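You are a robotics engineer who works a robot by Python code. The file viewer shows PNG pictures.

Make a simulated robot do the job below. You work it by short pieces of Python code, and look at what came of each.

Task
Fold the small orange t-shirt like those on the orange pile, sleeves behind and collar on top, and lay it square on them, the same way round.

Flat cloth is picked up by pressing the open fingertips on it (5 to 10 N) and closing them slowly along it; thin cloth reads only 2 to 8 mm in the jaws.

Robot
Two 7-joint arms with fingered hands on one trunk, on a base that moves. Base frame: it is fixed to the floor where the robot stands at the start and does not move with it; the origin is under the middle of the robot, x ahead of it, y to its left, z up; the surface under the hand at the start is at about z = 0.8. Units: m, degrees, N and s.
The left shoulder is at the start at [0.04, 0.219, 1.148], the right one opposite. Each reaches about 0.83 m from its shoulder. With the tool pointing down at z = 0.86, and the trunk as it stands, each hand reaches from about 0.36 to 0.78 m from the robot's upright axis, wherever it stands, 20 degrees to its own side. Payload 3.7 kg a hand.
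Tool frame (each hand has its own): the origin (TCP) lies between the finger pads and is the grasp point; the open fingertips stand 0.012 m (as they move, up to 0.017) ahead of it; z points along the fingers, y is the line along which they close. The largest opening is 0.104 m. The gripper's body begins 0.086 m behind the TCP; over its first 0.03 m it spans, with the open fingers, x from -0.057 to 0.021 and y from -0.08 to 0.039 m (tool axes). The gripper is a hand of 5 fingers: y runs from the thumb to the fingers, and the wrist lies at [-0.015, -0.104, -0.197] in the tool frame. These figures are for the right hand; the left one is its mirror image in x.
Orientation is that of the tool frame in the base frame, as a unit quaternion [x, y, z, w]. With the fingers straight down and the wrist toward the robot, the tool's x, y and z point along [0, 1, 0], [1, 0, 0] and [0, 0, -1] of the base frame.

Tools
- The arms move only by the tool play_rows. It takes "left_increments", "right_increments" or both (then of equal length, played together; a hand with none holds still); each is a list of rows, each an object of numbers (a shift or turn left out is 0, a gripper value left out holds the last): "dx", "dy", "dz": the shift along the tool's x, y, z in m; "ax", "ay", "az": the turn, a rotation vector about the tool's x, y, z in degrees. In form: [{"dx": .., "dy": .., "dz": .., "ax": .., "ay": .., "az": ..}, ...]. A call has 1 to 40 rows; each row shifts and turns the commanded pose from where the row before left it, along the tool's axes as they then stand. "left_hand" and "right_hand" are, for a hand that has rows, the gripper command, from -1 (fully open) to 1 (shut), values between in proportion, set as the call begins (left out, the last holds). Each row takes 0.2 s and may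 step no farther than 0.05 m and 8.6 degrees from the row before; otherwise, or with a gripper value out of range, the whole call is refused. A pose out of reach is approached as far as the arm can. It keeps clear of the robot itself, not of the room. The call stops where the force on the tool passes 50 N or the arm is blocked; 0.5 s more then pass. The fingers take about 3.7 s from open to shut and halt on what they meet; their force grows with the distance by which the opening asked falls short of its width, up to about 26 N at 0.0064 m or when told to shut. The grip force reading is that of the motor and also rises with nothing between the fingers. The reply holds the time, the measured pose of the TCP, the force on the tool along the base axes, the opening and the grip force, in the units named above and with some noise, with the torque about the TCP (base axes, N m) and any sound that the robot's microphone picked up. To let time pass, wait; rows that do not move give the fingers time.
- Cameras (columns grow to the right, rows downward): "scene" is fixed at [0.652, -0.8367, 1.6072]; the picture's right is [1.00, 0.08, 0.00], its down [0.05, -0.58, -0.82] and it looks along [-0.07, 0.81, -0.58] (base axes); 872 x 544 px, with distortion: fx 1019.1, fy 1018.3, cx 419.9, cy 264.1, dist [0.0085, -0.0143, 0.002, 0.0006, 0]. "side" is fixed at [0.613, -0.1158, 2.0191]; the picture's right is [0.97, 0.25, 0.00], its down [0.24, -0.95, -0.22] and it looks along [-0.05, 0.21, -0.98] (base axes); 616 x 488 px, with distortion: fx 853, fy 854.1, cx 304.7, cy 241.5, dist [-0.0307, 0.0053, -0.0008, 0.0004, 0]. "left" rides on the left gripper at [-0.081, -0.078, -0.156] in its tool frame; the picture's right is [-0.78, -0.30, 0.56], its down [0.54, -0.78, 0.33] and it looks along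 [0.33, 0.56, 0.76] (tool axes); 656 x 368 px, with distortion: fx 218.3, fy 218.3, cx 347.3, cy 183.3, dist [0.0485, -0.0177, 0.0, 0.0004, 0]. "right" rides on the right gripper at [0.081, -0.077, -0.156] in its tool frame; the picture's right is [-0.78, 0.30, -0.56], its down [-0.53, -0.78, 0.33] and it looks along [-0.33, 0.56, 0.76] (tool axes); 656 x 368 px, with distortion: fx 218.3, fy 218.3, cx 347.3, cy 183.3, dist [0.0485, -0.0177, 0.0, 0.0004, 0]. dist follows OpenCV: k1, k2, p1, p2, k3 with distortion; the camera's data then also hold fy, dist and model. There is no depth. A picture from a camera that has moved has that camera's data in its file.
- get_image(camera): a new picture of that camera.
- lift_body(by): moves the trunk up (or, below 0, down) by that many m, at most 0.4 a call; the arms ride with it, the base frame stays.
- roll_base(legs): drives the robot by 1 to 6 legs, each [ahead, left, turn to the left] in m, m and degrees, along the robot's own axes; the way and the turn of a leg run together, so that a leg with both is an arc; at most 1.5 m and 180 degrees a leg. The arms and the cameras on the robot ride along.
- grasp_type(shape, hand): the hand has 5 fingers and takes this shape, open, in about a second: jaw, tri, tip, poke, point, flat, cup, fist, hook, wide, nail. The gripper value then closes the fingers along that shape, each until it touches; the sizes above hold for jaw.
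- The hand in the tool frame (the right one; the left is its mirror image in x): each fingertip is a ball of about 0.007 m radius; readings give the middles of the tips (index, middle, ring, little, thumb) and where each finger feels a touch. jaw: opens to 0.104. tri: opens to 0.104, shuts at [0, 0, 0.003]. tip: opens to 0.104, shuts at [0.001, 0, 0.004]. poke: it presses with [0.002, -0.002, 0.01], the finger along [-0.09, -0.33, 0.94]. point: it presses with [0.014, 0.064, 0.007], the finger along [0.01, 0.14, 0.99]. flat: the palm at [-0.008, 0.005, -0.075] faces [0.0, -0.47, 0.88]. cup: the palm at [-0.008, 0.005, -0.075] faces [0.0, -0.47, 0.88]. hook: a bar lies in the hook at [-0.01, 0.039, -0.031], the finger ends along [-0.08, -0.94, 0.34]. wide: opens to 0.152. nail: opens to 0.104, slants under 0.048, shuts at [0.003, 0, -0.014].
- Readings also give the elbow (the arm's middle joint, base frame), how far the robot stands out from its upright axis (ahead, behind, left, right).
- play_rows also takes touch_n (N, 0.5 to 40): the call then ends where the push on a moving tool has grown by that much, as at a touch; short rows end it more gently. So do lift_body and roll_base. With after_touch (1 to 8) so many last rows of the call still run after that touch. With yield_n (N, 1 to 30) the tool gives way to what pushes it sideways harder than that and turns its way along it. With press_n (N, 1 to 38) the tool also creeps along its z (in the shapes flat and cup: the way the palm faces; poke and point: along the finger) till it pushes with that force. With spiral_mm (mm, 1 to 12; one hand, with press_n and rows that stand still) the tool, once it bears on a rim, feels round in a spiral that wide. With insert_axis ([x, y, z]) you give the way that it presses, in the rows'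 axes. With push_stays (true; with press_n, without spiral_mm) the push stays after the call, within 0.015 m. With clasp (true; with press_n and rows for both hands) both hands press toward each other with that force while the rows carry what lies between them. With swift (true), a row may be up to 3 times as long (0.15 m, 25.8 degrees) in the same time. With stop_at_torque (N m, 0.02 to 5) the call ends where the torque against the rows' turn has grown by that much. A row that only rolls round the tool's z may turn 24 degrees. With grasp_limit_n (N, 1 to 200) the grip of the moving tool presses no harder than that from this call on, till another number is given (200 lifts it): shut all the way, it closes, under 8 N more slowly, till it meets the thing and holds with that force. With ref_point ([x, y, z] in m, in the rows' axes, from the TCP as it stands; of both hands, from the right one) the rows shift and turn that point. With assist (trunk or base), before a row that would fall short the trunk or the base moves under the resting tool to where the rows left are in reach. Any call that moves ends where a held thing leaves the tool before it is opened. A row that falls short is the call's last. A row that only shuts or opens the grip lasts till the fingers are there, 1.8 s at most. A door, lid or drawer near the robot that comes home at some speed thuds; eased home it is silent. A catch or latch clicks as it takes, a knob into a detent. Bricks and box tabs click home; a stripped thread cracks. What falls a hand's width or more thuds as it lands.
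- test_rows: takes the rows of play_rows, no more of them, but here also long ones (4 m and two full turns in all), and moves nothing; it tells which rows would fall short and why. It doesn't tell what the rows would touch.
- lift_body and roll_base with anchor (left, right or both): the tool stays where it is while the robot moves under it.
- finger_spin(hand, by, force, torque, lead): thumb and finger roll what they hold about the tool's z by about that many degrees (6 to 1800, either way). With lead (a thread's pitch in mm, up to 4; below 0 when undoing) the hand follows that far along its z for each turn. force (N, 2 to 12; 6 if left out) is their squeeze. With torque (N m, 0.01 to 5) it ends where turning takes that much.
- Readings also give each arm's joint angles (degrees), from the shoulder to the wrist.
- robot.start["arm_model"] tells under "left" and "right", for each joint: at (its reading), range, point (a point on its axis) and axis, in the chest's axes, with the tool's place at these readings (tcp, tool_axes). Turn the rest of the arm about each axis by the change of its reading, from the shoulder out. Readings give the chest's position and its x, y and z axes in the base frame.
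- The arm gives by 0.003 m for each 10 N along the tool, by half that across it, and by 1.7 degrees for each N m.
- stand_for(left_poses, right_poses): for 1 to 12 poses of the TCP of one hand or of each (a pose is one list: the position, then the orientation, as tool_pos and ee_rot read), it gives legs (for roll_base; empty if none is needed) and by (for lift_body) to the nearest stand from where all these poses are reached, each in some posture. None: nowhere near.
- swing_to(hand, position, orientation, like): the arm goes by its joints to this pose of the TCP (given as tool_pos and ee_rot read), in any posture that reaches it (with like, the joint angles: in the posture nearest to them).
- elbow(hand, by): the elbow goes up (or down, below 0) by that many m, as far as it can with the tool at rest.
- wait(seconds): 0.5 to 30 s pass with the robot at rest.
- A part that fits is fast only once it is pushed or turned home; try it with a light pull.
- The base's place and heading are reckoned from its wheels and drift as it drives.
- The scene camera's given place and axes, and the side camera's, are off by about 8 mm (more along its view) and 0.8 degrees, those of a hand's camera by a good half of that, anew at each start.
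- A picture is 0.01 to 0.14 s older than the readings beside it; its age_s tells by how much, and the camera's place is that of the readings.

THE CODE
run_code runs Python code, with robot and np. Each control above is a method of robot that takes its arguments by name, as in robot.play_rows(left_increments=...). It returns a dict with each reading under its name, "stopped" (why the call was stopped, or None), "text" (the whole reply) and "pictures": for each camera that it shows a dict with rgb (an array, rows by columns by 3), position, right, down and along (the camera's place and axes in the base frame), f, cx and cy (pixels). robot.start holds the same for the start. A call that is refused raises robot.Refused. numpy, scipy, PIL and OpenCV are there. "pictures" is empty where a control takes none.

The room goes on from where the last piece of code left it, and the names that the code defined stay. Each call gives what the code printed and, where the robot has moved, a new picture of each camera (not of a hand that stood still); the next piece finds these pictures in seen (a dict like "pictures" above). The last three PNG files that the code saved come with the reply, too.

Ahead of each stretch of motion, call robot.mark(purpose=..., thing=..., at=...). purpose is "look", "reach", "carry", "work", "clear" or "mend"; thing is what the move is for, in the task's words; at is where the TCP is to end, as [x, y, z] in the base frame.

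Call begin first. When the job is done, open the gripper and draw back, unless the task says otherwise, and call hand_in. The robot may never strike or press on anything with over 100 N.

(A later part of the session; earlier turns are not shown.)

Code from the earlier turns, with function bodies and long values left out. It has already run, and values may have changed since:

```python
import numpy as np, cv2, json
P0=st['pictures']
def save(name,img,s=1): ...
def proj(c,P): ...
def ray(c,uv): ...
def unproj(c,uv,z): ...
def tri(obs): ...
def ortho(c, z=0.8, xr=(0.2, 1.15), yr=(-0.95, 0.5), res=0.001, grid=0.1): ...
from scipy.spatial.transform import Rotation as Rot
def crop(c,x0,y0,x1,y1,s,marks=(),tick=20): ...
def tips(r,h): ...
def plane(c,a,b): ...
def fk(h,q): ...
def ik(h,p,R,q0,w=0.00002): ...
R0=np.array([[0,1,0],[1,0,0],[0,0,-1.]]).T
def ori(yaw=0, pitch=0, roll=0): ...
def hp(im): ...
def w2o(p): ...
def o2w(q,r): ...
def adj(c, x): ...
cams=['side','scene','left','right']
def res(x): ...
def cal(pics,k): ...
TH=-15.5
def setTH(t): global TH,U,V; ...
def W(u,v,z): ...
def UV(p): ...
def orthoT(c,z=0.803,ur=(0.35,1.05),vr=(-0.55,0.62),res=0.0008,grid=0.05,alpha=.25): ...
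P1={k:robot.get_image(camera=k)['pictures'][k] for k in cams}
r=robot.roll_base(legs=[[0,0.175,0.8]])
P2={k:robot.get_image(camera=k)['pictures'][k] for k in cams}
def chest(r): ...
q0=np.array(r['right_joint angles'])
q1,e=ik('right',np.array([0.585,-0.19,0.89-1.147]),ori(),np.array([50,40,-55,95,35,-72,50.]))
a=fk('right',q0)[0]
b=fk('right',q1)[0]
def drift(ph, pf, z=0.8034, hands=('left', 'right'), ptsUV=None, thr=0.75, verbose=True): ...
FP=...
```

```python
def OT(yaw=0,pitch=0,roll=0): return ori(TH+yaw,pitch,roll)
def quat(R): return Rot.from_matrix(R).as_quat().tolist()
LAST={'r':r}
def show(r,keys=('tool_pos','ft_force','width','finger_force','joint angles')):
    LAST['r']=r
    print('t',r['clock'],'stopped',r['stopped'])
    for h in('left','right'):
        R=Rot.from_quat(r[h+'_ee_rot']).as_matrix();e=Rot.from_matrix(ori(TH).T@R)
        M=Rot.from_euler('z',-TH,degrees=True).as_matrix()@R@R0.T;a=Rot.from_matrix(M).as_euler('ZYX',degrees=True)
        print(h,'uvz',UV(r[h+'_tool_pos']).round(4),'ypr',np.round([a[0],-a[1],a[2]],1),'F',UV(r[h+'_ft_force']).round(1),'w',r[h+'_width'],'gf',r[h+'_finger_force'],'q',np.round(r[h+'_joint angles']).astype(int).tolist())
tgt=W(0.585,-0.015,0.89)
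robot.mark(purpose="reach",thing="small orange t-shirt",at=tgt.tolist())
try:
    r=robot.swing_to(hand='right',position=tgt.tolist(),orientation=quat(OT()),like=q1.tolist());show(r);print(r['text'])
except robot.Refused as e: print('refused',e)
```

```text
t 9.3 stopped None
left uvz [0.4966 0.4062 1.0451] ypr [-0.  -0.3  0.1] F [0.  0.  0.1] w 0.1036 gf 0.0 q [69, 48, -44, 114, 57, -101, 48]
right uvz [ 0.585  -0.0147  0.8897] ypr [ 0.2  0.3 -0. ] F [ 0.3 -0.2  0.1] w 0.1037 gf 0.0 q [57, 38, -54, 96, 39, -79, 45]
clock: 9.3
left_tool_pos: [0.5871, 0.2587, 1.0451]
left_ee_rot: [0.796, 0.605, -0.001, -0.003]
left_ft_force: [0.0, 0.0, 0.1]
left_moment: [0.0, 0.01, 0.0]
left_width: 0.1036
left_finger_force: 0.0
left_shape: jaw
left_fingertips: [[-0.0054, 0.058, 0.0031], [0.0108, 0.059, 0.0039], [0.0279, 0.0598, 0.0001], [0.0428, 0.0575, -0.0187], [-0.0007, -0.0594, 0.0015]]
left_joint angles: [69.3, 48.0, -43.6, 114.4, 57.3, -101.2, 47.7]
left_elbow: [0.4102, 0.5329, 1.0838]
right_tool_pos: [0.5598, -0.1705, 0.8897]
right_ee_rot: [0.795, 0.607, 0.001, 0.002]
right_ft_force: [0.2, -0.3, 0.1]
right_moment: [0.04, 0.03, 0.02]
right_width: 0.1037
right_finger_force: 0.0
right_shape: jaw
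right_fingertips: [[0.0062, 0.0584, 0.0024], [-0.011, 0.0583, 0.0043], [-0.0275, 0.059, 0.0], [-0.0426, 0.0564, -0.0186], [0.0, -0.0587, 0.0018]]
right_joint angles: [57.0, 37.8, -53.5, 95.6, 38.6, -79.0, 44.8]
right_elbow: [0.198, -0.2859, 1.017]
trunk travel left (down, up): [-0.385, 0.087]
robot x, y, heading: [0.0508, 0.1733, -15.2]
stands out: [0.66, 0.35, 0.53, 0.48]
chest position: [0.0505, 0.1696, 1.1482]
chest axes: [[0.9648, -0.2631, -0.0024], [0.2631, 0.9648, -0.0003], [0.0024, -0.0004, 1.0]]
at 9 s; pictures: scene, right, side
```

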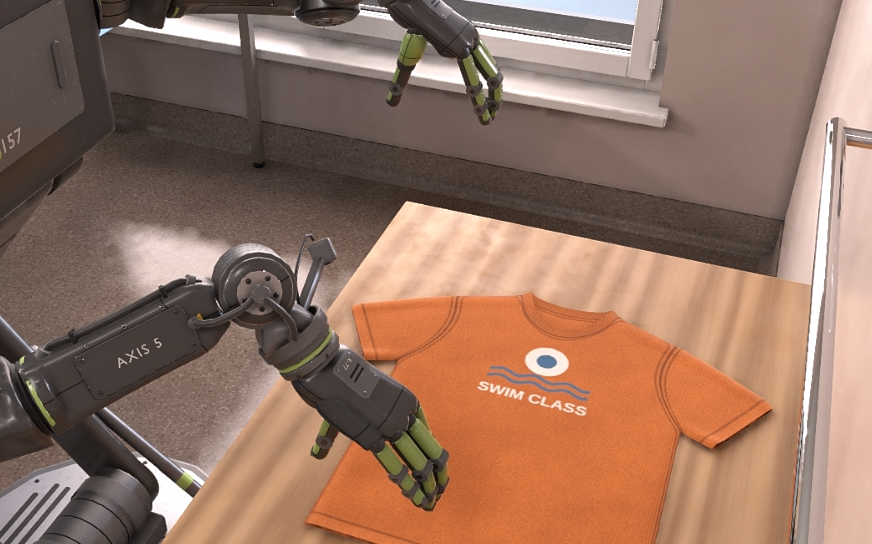

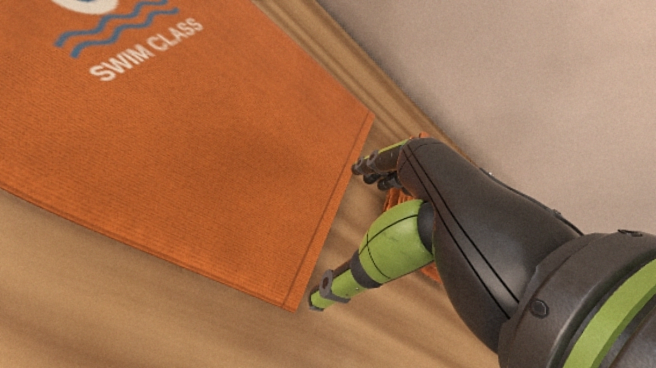

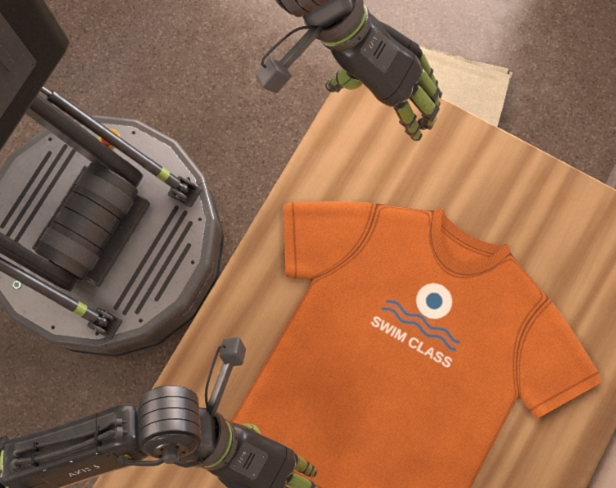

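```python
from scipy.spatial.transform import Slerp
def pose(h,r=None):
    r=r or LAST['r'];return np.array(r[h+'_tool_pos']),Rot.from_quat(r[h+'_ee_rot']).as_matrix()
def rows_of(p,R,poses):
    rows=[]
    for p2,R2 in poses:
        d=R.T@(p2-p);a=np.degrees(Rot.from_matrix(R.T@R2).as_rotvec())
        rows.append(dict(dx=float(d[0]),dy=float(d[1]),dz=float(d[2]),ax=float(a[0]),ay=float(a[1]),az=float(a[2])));p,R=p2,R2
    return rows
def ease(n): 
    s=np.arange(1,n+1)/n;return 0.5*s+0.5*(3*s**2-2*s**3)
def line(p,R,p2,R2,n,e=True):
    sl=Slerp([0,1],Rot.from_matrix([R,R2]));S=ease(n) if e else np.arange(1,n+1)/n
    return [(p+(p2-p)*s,sl(min(s,1)).as_matrix()) for s in S]
def play(L=None,Rr=None,test=False,**kw):
    a={}
    if L is not None:a['left_increments']=rows_of(*pose('left'),L)
    if Rr is not None:a['right_increments']=rows_of(*pose('right'),Rr)
    if test:
        t=robot.test_rows(**a);print(t['text']);return t
    r=robot.play_rows(**a,**kw);show(r);return r
def G(w): return float(1-2*w/0.104)
tl=W(0.586,0.355,0.832);tr=W(0.586,-0.014,0.832)
robot.mark(purpose="reach",thing="small orange t-shirt",at=tl.tolist())
r=play(line(*pose('left'),tl,OT(),11),line(*pose('right'),tr,OT(),11),left_hand=G(0.055),right_hand=G(0.055))
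print(r['left_fingertips'],r['right_fingertips'])
```

```text
t 12.7 stopped None
left uvz [0.5851 0.3553 0.8327] ypr [-0.2 -0.4  0. ] F [0.  0.2 0.1] w 0.0542 gf 0.1 q [53, 35, -57, 91, 34, -73, 47]
right uvz [ 0.5854 -0.0141  0.8323] ypr [-0.1 -0.2 -0.1] F [ 0.1 -0.2  0.1] w 0.055 gf 0.0 q [52, 37, -55, 92, 34, -73, 46]
[[-0.0058, 0.0334, 0.0041], [0.0113, 0.0357, 0.0039], [0.0274, 0.0352, -0.0006], [0.0418, 0.0369, -0.0125], [-0.0002, -0.0356, 0.0035]] [[0.0059, 0.0336, 0.0039], [-0.0107, 0.0354, 0.0045], [-0.0275, 0.0349, 0.0003], [-0.0419, 0.0374, -0.0117], [0.0003, -0.0365, 0.0027]]
at 13 s; pictures: scene, right, left, side
```

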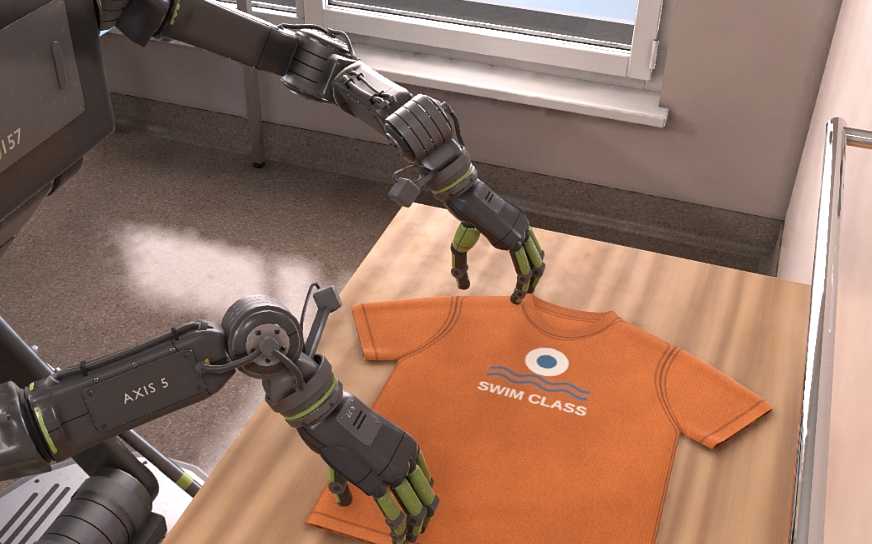

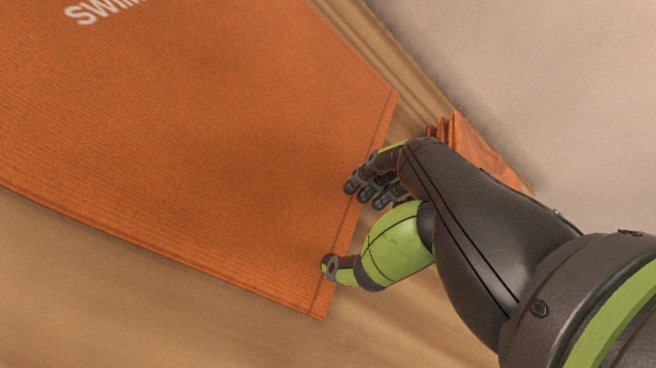

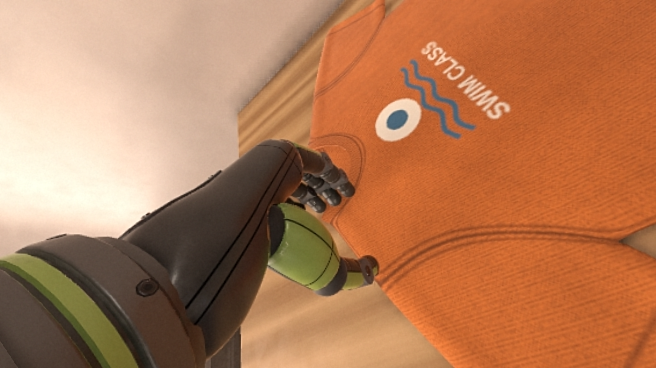

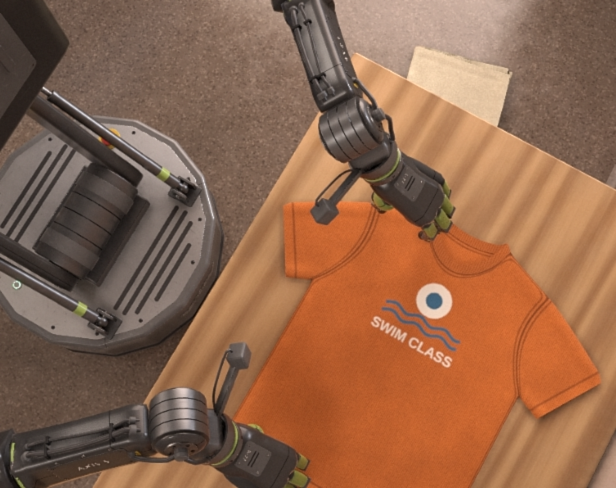

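```python
robot.mark(purpose="reach",thing="small orange t-shirt",at=W(0.586,0.355,0.812).tolist())
rows=[{'dz':0.003}]*2+[{}]*6
r=robot.play_rows(left_increments=rows,right_increments=rows,press_n=7);show(r);print(r['text'])
```

```text
t 14.7 stopped None
left uvz [0.5851 0.355  0.81  ] ypr [-0.   0.2 -0.1] F [-0.8  0.1  6.7] w 0.0544 gf 0.0 q [51, 34, -57, 89, 32, -70, 47]
right uvz [ 0.5864 -0.0143  0.8152] ypr [-0.2  0.2 -0.1] F [-0.8 -0.6  7.3] w 0.0552 gf 0.1 q [50, 36, -56, 90, 32, -70, 46]
clock: 14.7
left_tool_pos: [0.6587, 0.1857, 0.81]
left_ee_rot: [0.796, 0.605, 0.0, 0.002]
left_ft_force: [-0.7, 0.3, 6.7]
left_mean force: [-0.25, 0.24, 2.43]
left_moment: [0.01, 0.03, 0.01]
left_width: 0.0544
left_finger_force: 0.0
left_shape: jaw
left_fingertips: [[-0.0058, 0.0334, 0.0041], [0.0104, 0.0335, 0.0043], [0.0274, 0.0352, -0.0006], [0.0418, 0.0369, -0.0125], [-0.0002, -0.0356, 0.0035]]
left_joint angles: [50.8, 34.1, -57.3, 89.4, 31.8, -69.8, 47.0]
left_elbow: [0.3969, 0.4719, 0.9851]
right_tool_pos: [0.5612, -0.1705, 0.8152]
right_ee_rot: [0.797, 0.604, 0.0, 0.002]
right_ft_force: [-0.9, -0.4, 7.3]
right_mean force: [-0.23, -0.34, 4.57]
right_moment: [-0.06, -0.03, 0.0]
right_width: 0.0552
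right_finger_force: 0.1
right_shape: jaw
right_fingertips: [[0.0059, 0.0336, 0.0039], [-0.0107, 0.0354, 0.0045], [-0.0275, 0.0349, 0.0003], [-0.0419, 0.0374, -0.0117], [0.0003, -0.0365, 0.0027]]
right_joint angles: [50.2, 35.9, -55.5, 90.2, 32.5, -70.3, 45.8]
right_elbow: [0.1881, -0.274, 0.9861]
left joints allow a turn about the tool's z of: [100.0, -110.0]
right joints allow a turn about the tool's z of: [110.0, -100.0]
trunk travel left (down, up): [-0.385, 0.087]
robot x, y, heading: [0.0508, 0.1733, -15.2]
stands out: [0.66, 0.35, 0.46, 0.47]
chest position: [0.0486, 0.1699, 1.1477]
chest axes: [[0.9647, -0.2632, -0.0007], [0.2632, 0.9647, 0.0001], [0.0006, -0.0003, 1.0]]
at 15 s; pictures: scene, right, left, side
```

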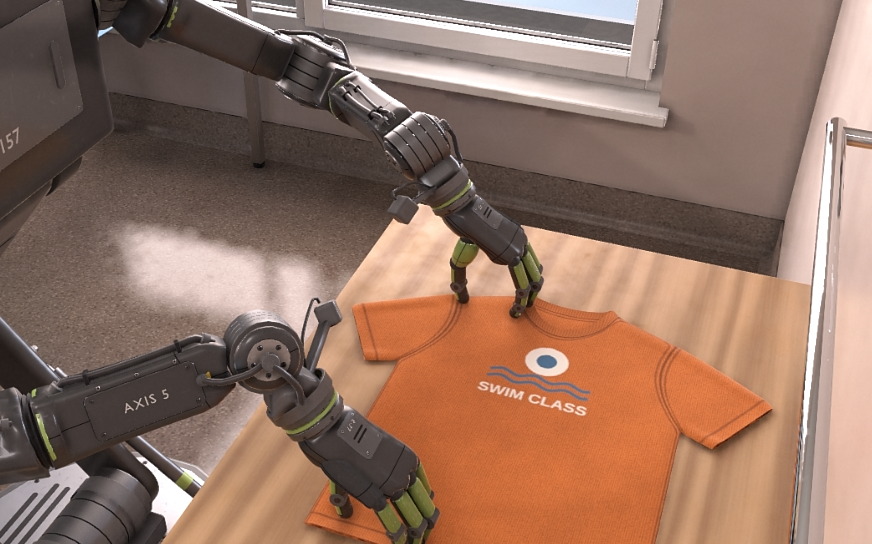

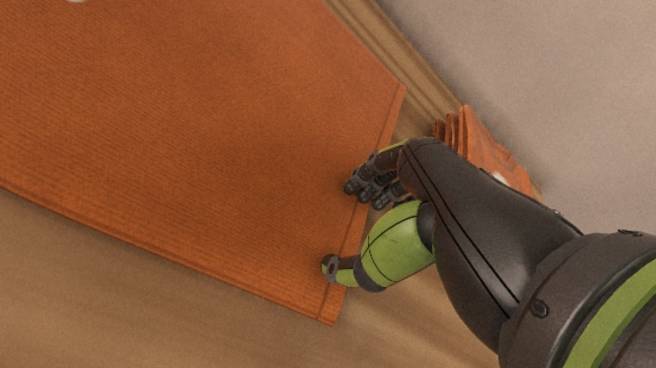

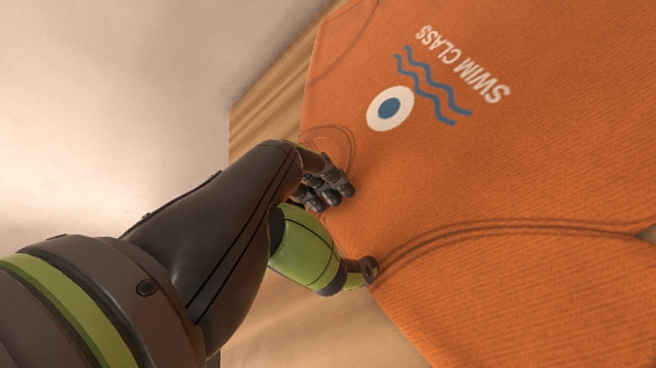

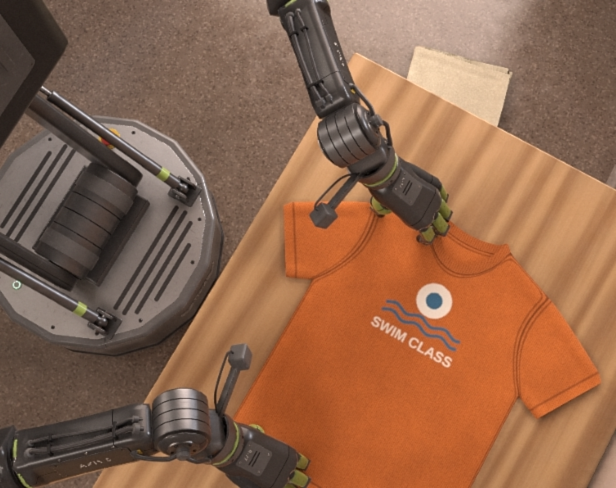

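```python
robot.mark(purpose="work",thing="small orange t-shirt",at=W(0.586,0.355,0.81).tolist())
rows=[{}]*12
r=robot.play_rows(left_increments=rows,right_increments=rows,press_n=7,left_hand=1,right_hand=1);show(r)
print([l for l in r['text'].split('\n') if 'finger' in l or 'touch' in l])
def pics(): return {k:robot.get_image(camera=k)['pictures'][k] for k in cams}
def tipview(P,name='tips.png'):
    save(name,np.hstack([crop(P['left'],270,130,450,330,4),crop(P['right'],245,130,425,330,4)]))
P=pics();tipview(P)
```

```text
t 19.7 stopped None
left uvz [0.5853 0.3541 0.8109] ypr [-0.2  0.3 -0.2] F [-1.2 -0.1  8.2] w 0.0 gf 25.3 q [51, 34, -57, 89, 32, -70, 47]
right uvz [ 0.5859 -0.014   0.816 ] ypr [-0.1  0.2  0. ] F [-1.1  0.1  6.9] w 0.0 gf 26.0 q [50, 36, -55, 90, 33, -70, 46]
['left_finger_force: 25.3', 'left_fingertips: [[-0.0053, 0.0048, 0.0048], [0.0138, 0.0047, 0.0035], [0.0286, 0.0003, 0.0008], [0.0419, 0.0012, -0.0118], [0.0012, -0.0101, 0.0045]]', 'right_finger_force: 26.0', 'right_fingertips: [[0.006, 0.0048, 0.0051], [-0.0106, 0.0041, 0.0042], [-0.0269, -0.0017, -0.0002], [-0.0424, 0.0018, -0.0126], [-0.0003, -0.0081, 0.0027]]']
at 20 s; pictures: scene, right, left, side, tips.png
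```

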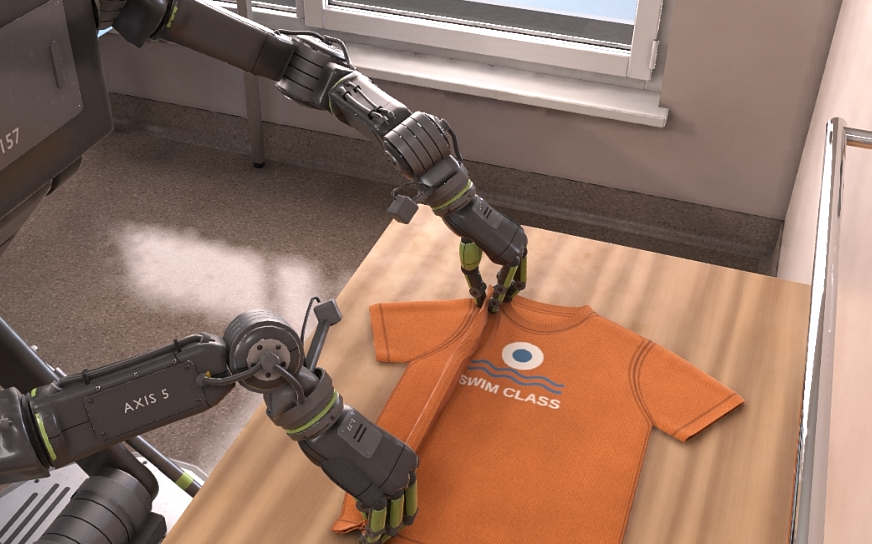

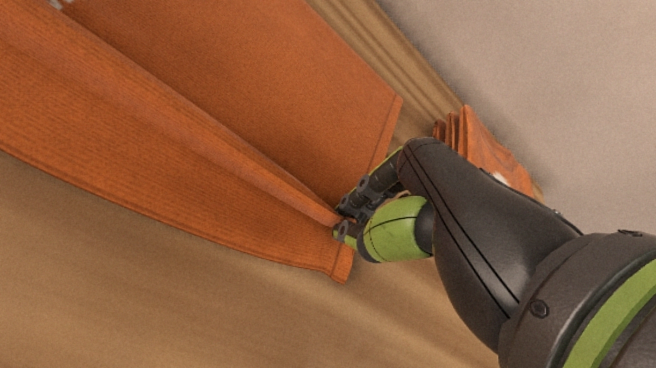

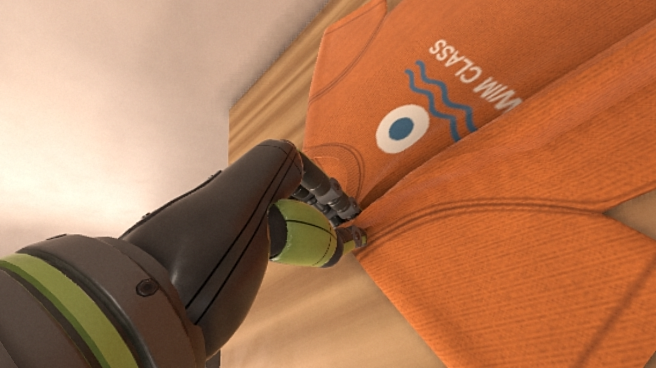

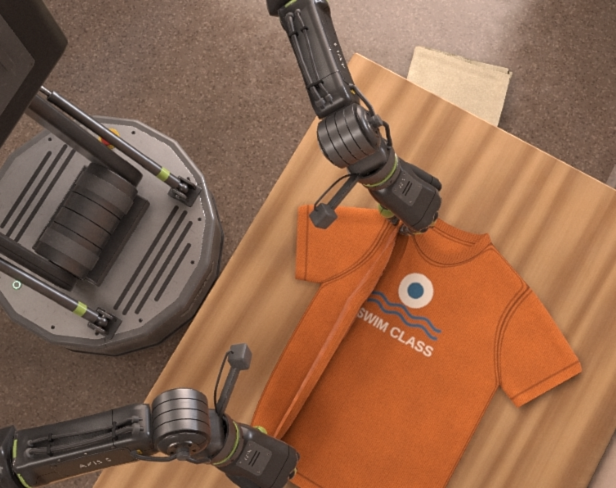

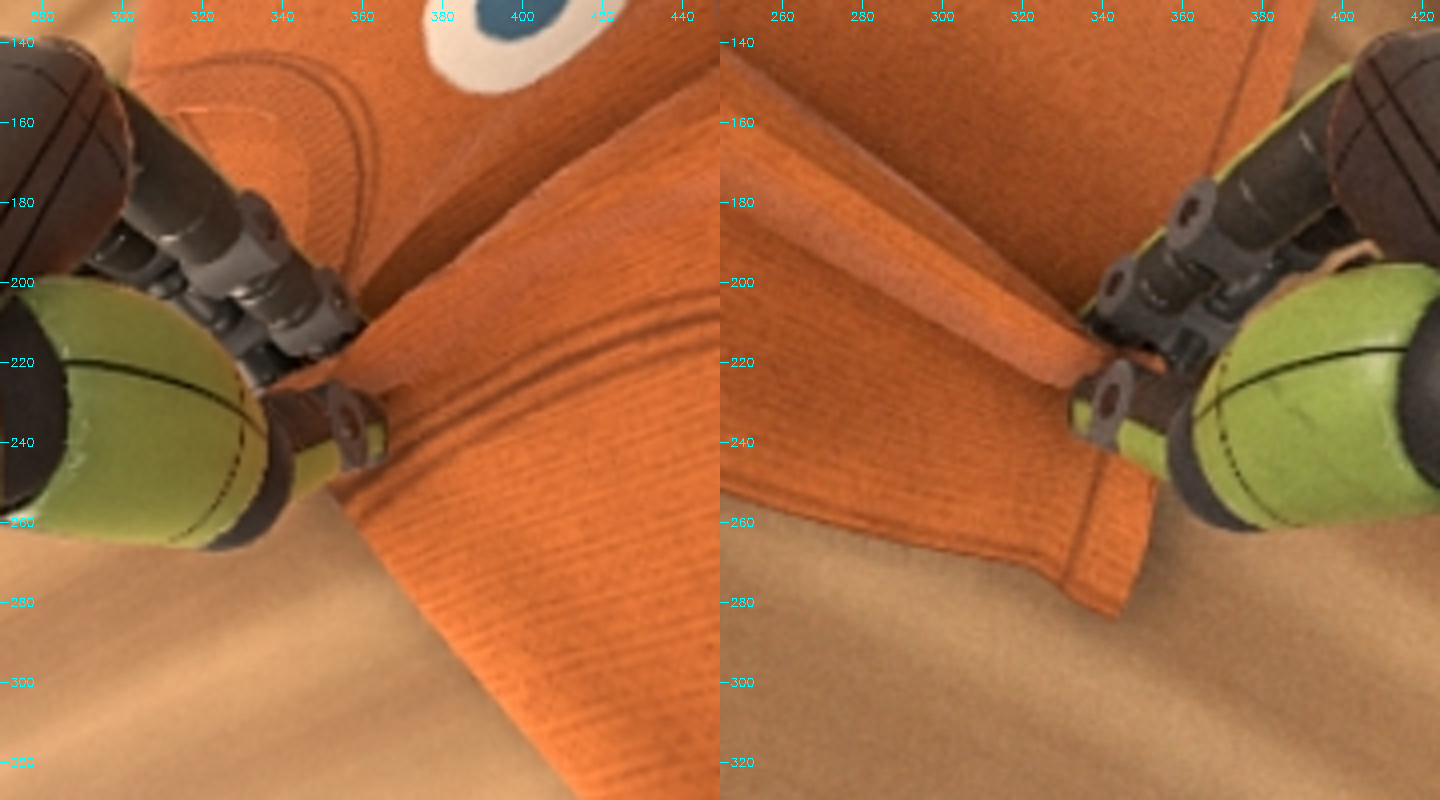

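```python
from scipy.interpolate import PchipInterpolator
def path(keys,n,e=True):
    # keys: rows of (s,u,v,z,yaw,pitch,roll)
    K=np.array(keys,float);f=PchipInterpolator(K[:,0],K[:,1:]);S=ease(n) if e else np.arange(1,n+1)/n
    return [(W(*k[:3]),OT(*k[3:])) for k in f(S*K[-1,0])]
ZL,ZR=0.810,0.815
def both(keys,vL,vR,n,e=True):
    # keys: (s,u,h,pitch,spread)
    return (path([(s,u,vL+sp,ZL+h,0,p,0) for s,u,h,p,sp in keys],n,e),path([(s,u,vR-sp,ZR+h,0,p,0) for s,u,h,p,sp in keys],n,e))
L,Rr=both([(0,0.586,0.001,0,0),(0.25,0.588,0.045,2,0.001),(1,0.625,0.175,15,0.0015)],0.3545,-0.014,16)
robot.mark(purpose="work",thing="small orange t-shirt",at=L[-1][0].tolist())
r=play(L,Rr)
P=pics();tipview(P)
```

```text
t 23.5 stopped None
left uvz [0.6259 0.3566 0.9806] ypr [ 0.2 14.7  0.2] F [-0.5 -0.9 -0.3] w 0.0 gf 26.0 q [63, 35, -52, 98, 31, -78, 47]
right uvz [ 0.6263 -0.0159  0.9852] ypr [-0.2 14.5 -0. ] F [ 0.   0.7 -0.3] w 0.0 gf 26.3 q [63, 37, -50, 98, 33, -78, 45]
at 24 s; pictures: scene, right, left, side, tips.png
```

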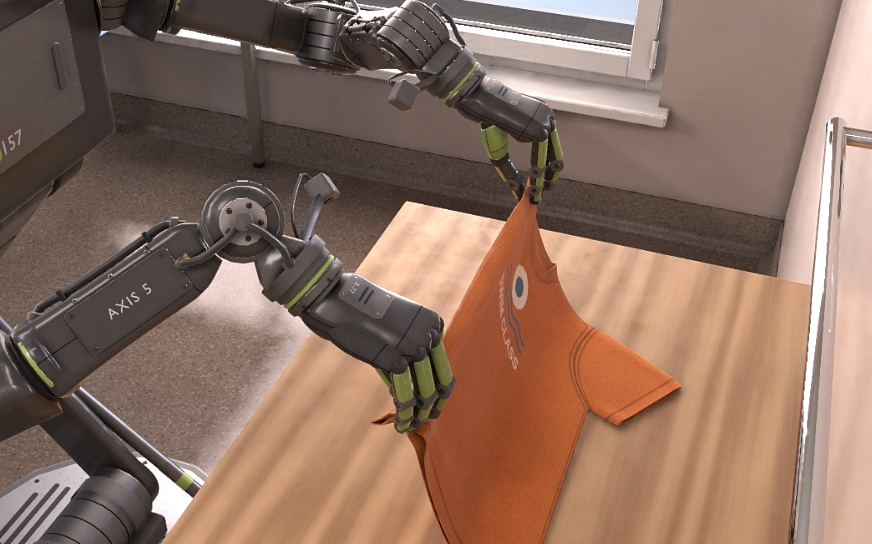

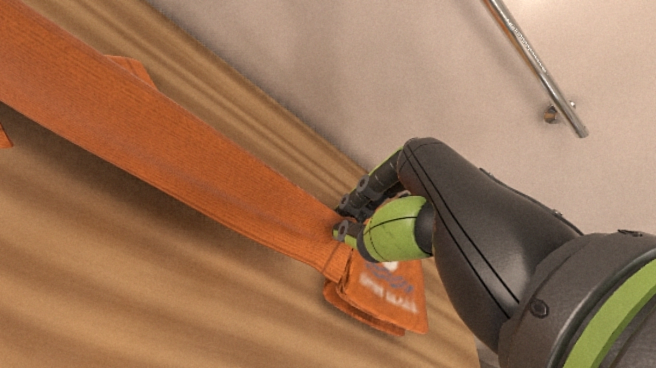

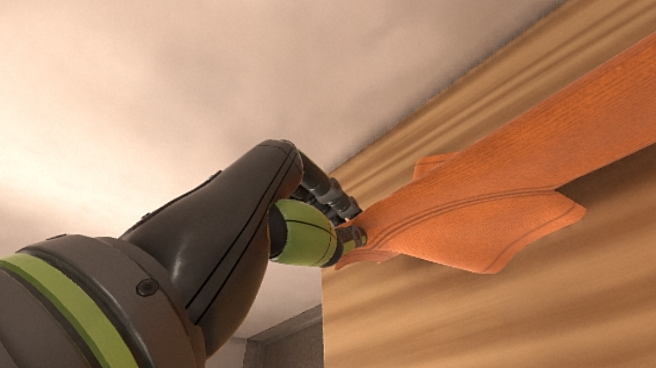

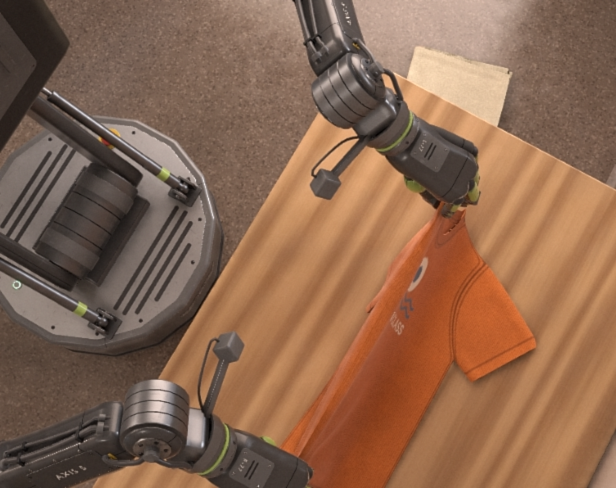

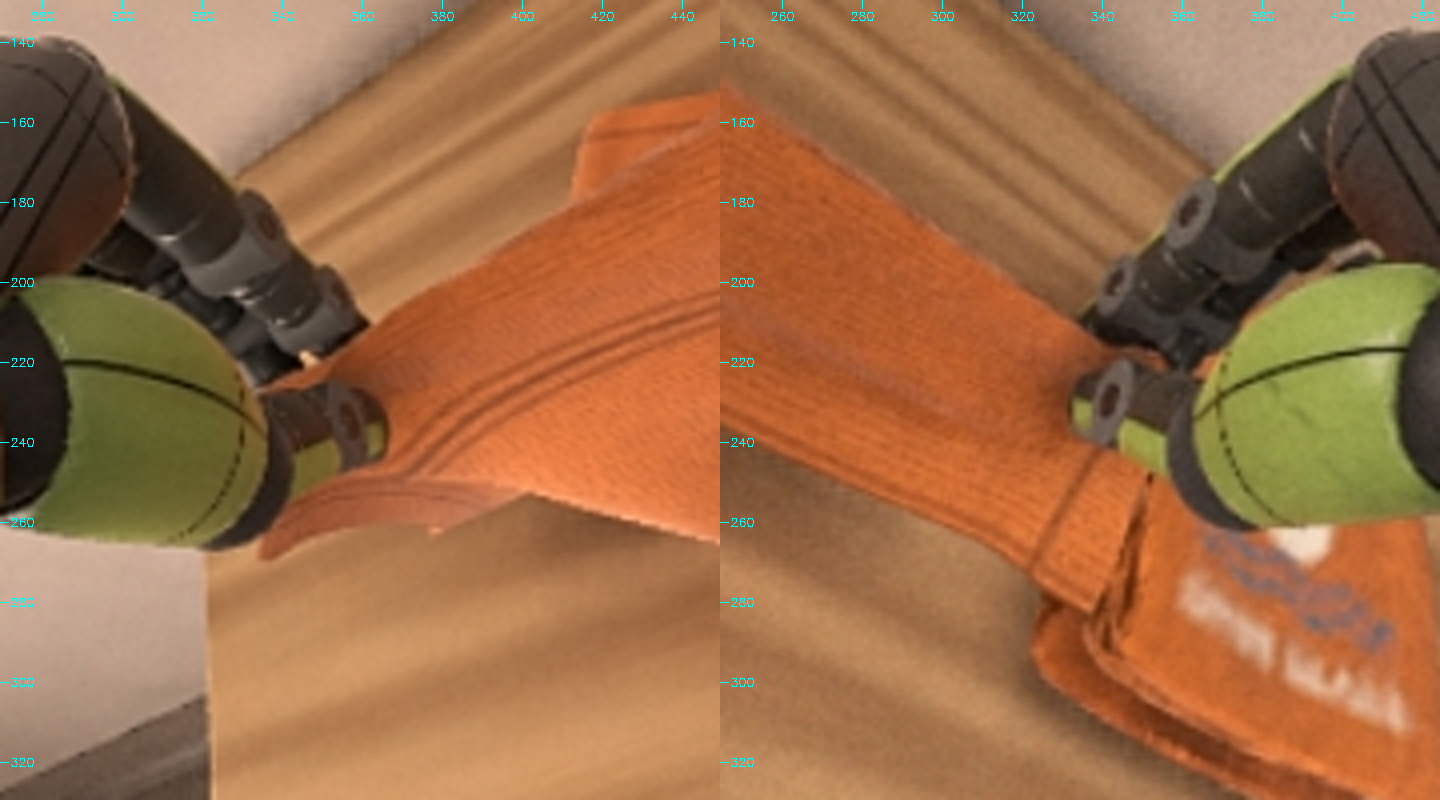

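```python
OFF=W(0.001,-0.004,0)
def C(P,k):
    c=cal(P,k)
    if k in('side','scene'): c['position']=c['position']+OFF
    return c
def T3(P,**o):
    p,e=tri([(C(P,k),np.array(uv,float)) for k,uv in o.items()]);print(UV(p).round(4),[x.tolist() for x in e]);return p
T3(P,scene=(372,421.5),right=(337,282))
T3(P,left=(586,211),right=(12,146))
T3(P,left=(586,211),side=(368,311))
save('a.png',crop(P['scene'],340,340,520,544,5))
save('b.png',crop(P['side'],260,180,560,488,3.3))
save('c.png',crop(P['left'],320,20,656,300,3.5))
```

```text
[ 0.5887 -0.0338  0.9609] [[-0.8, 0.1], [-0.1, -1.0]]
[0.6046 0.2051 0.8856] [[-3.2, -3.3], [-3.9, 3.1]]
[0.6044 0.2073 0.8847] [[-6.2, -1.2], [-2.4, 0.5]]
at 24 s; pictures: a.png, b.png, c.png
```

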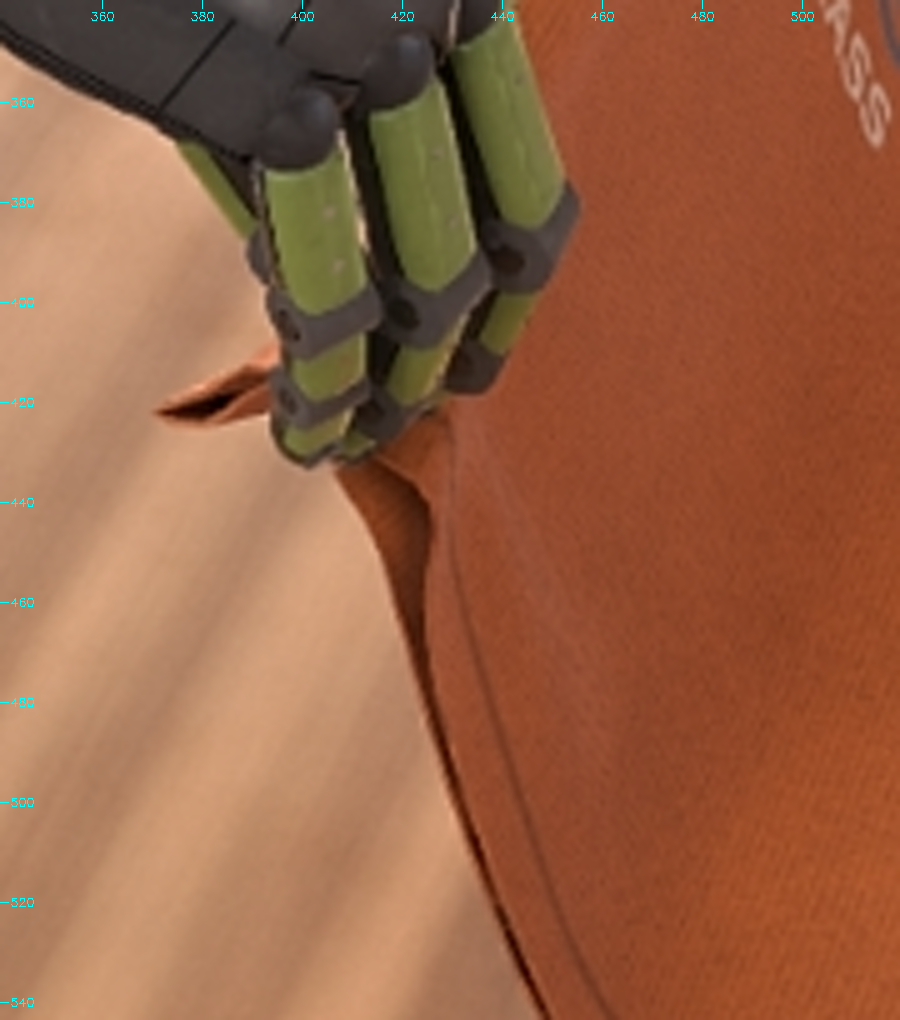

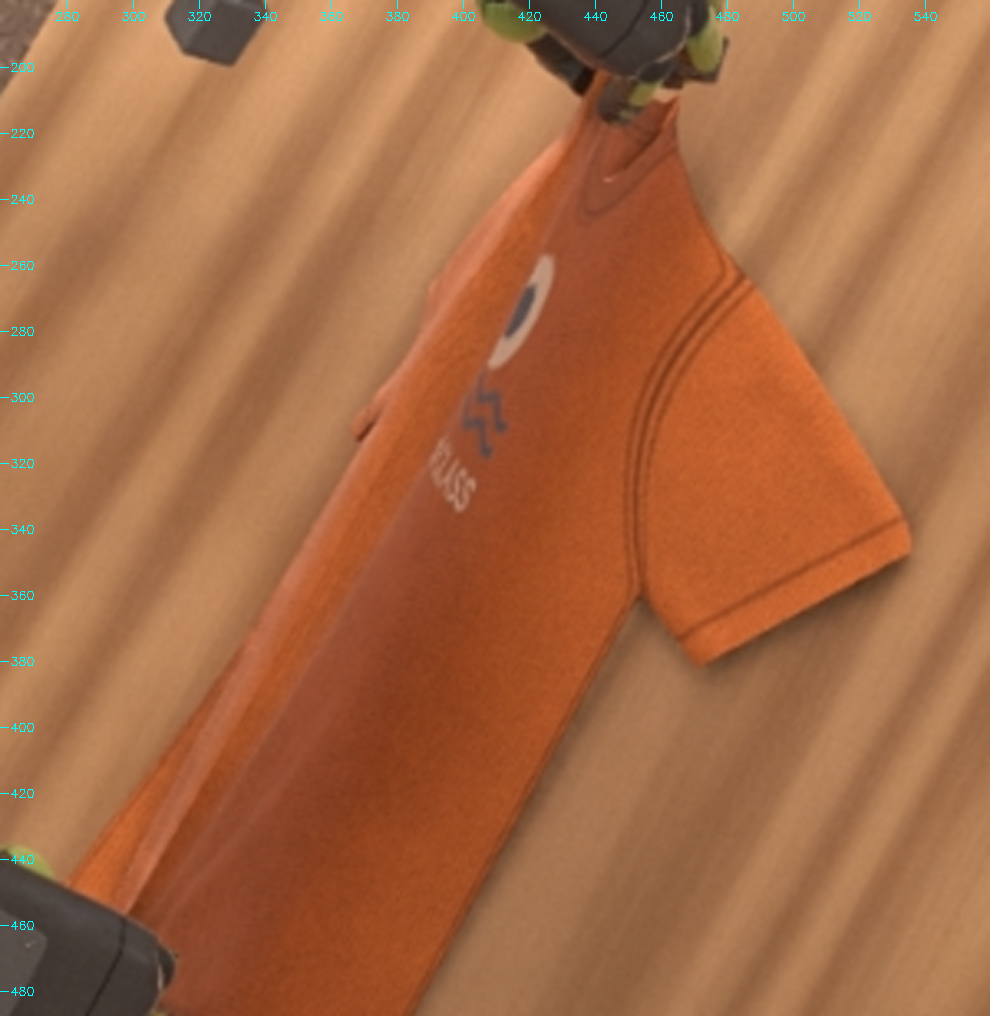

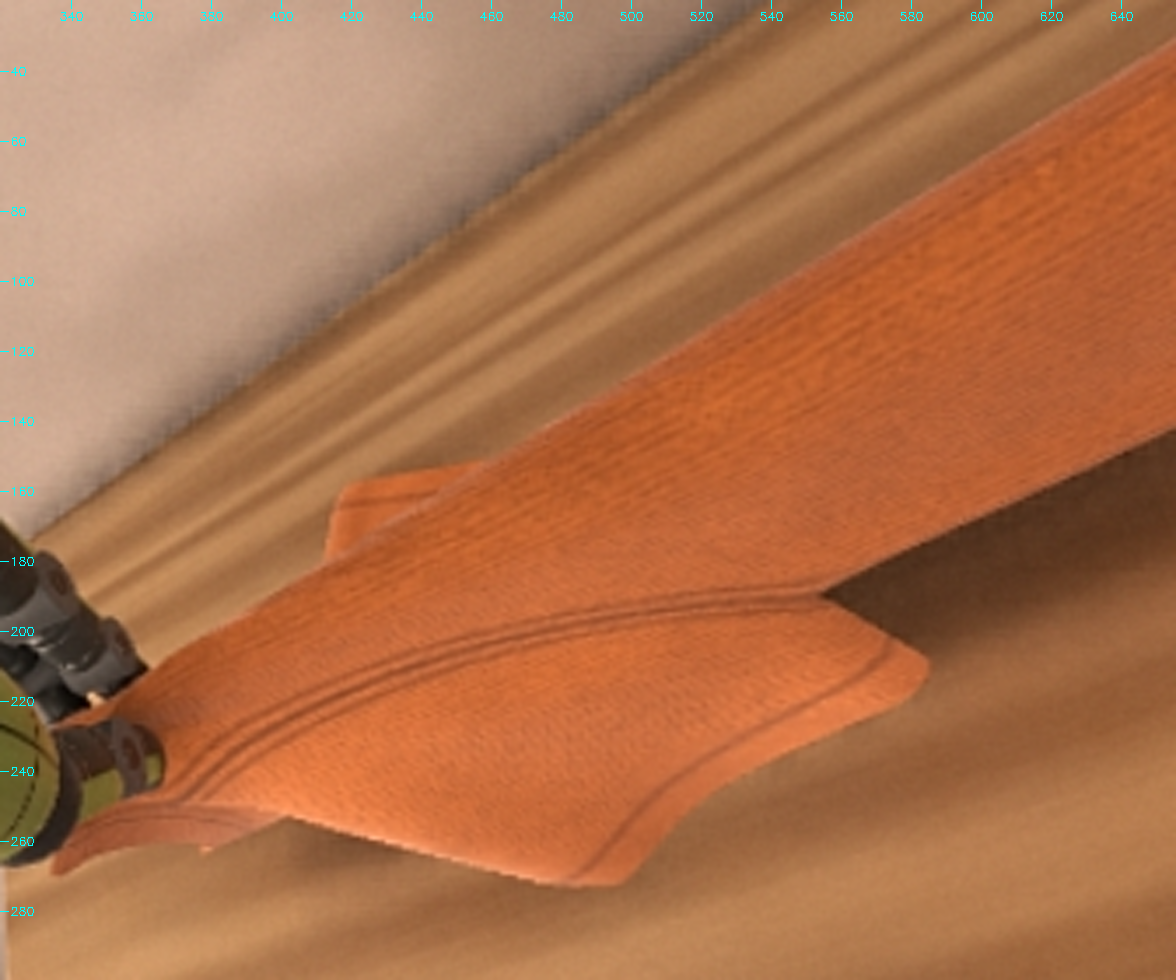

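```python
L,Rr=both([(0,0.626,0.171,14.6,0.0015),(0.3,0.634,0.158,33,0.0015),(0.55,0.60,0.125,42,0.0015),(1,0.525,0.062,45,0.0015)],0.3548,-0.0142,16)
L2,R2=both([(0,0.525,0.062,45,0.0015),(1,0.445,0.01,45,0.0015)],0.3548,-0.0142,6)
t=play(L+L2,Rr+R2,test=True)
```

```text
every row is in reach
left fingertips at the last pose, as now bent (base frame): [[0.529, 0.217, 0.82], [0.533, 0.236, 0.82], [0.532, 0.251, 0.819], [0.528, 0.267, 0.83], [0.52, 0.226, 0.81]]
right fingertips at the last pose, as now bent (base frame): [[0.433, -0.13, 0.825], [0.428, -0.145, 0.825], [0.417, -0.16, 0.824], [0.407, -0.173, 0.835], [0.422, -0.133, 0.817]]
at 24 s; pictures: scene, side
```

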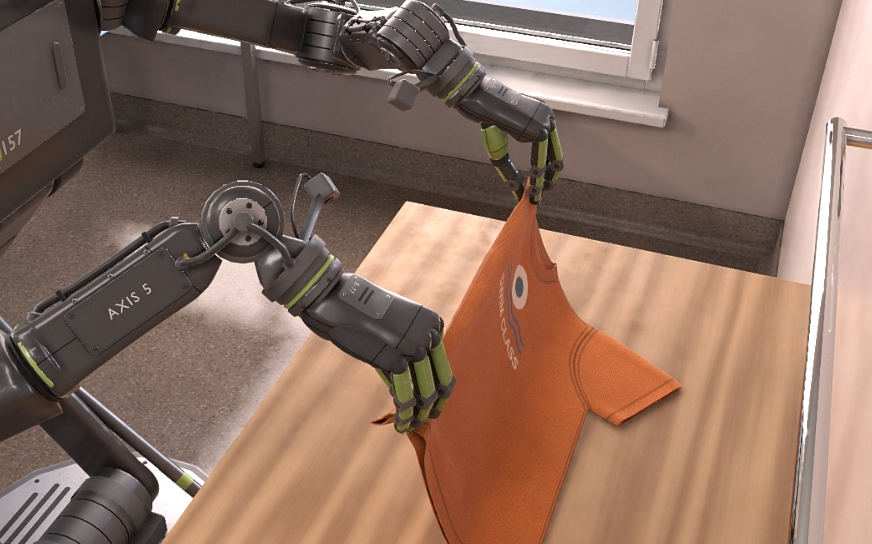

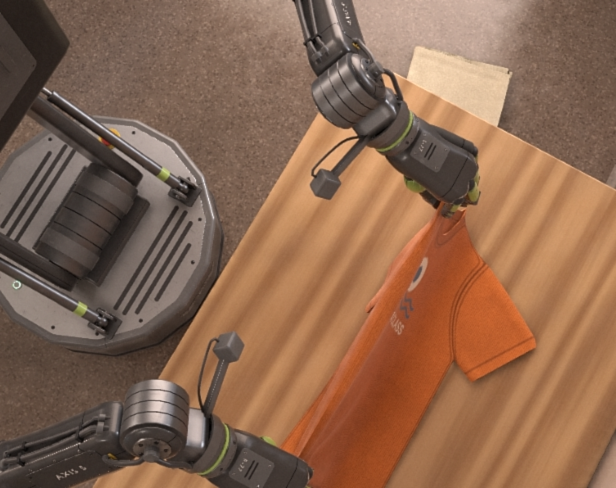

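```python
robot.mark(purpose="work",thing="small orange t-shirt",at=L2[-1][0].tolist())
r=play(L,Rr)
P=pics();tipview(P)
```

```text
t 27.3 stopped None
left uvz [0.524  0.3567 0.8718] ypr [-0.4 44.8  0.2] F [-0.4 -0.8  0.2] w 0.0 gf 26.2 q [23, 46, -54, 120, -34, -58, 81]
right uvz [ 0.5245 -0.0154  0.8767] ypr [-0.  44.8  0.2] F [0.4 0.5 0.1] w 0.0 gf 25.6 q [20, 47, -49, 121, -33, -56, 80]
at 27 s; pictures: scene, right, left, side, tips.png
```

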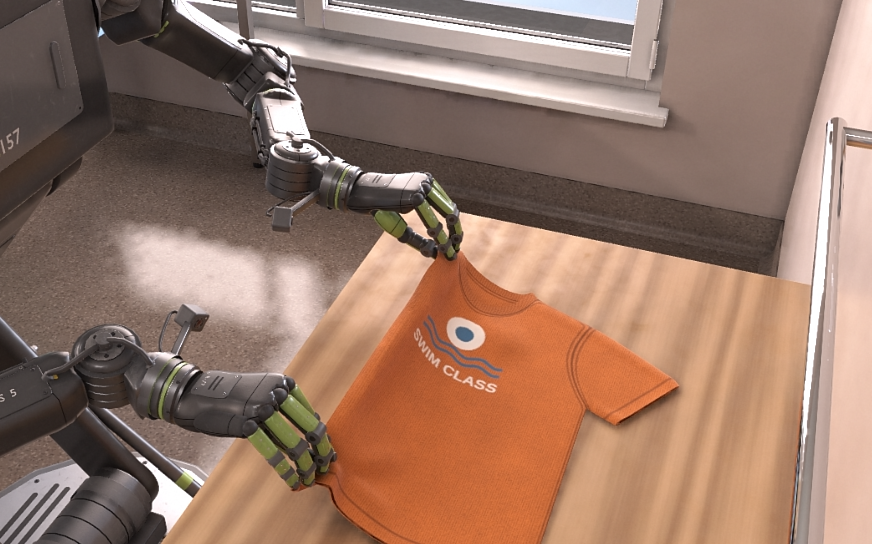

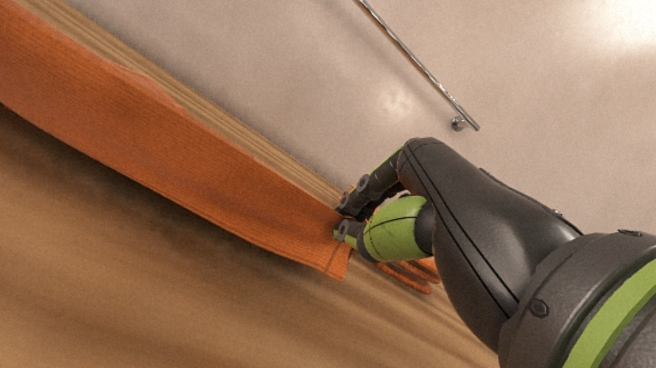

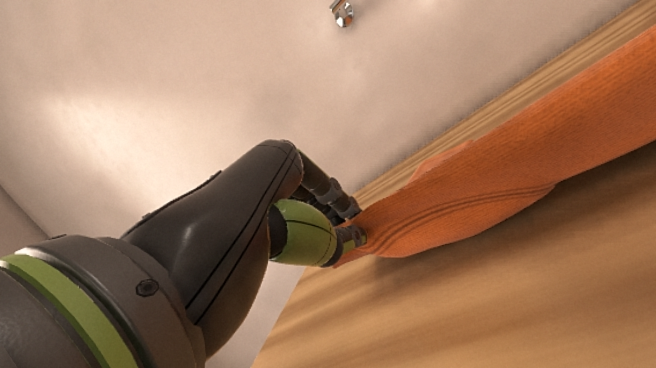

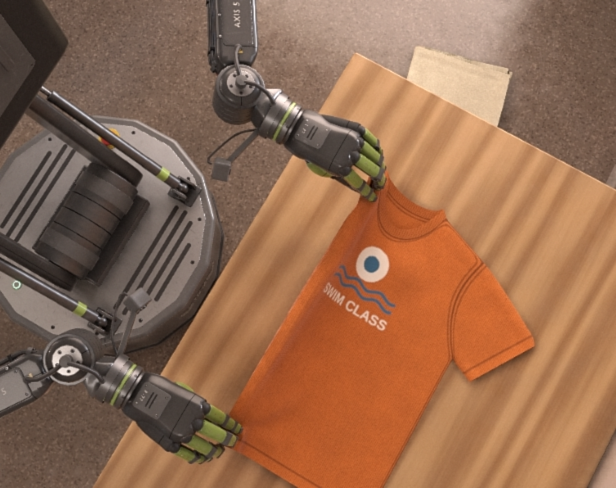

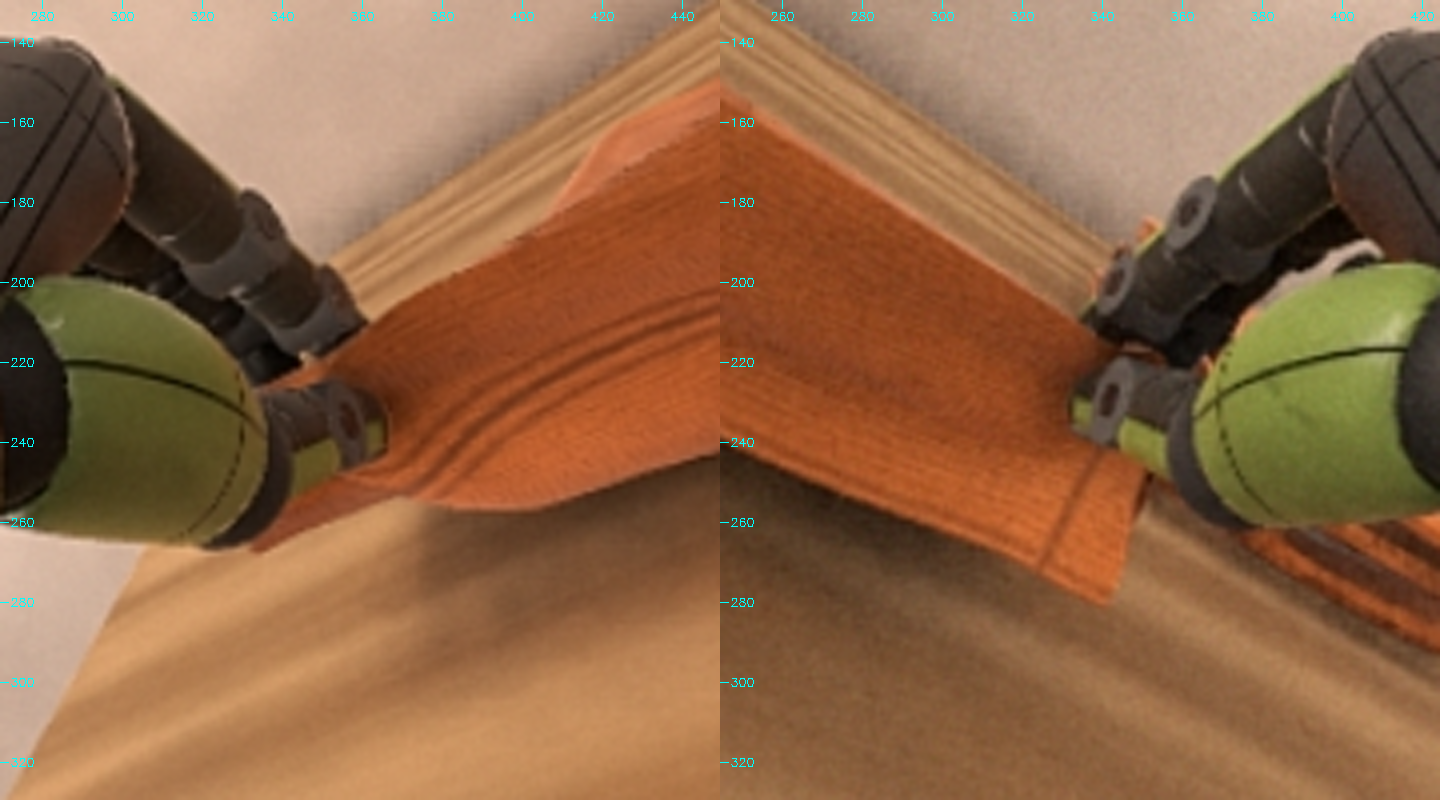

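```python
T3(P,scene=(291,488.5),right=(341.5,280.5))
save('a.png',crop(P['scene'],240,420,400,544,6))
save('b.png',crop(P['right'],0,0,380,330,3))
```

```text
[ 0.5016 -0.0352  0.8404] [[-0.1, 0.1], [-0.1, -0.2]]
at 27 s; pictures: a.png, b.png
```

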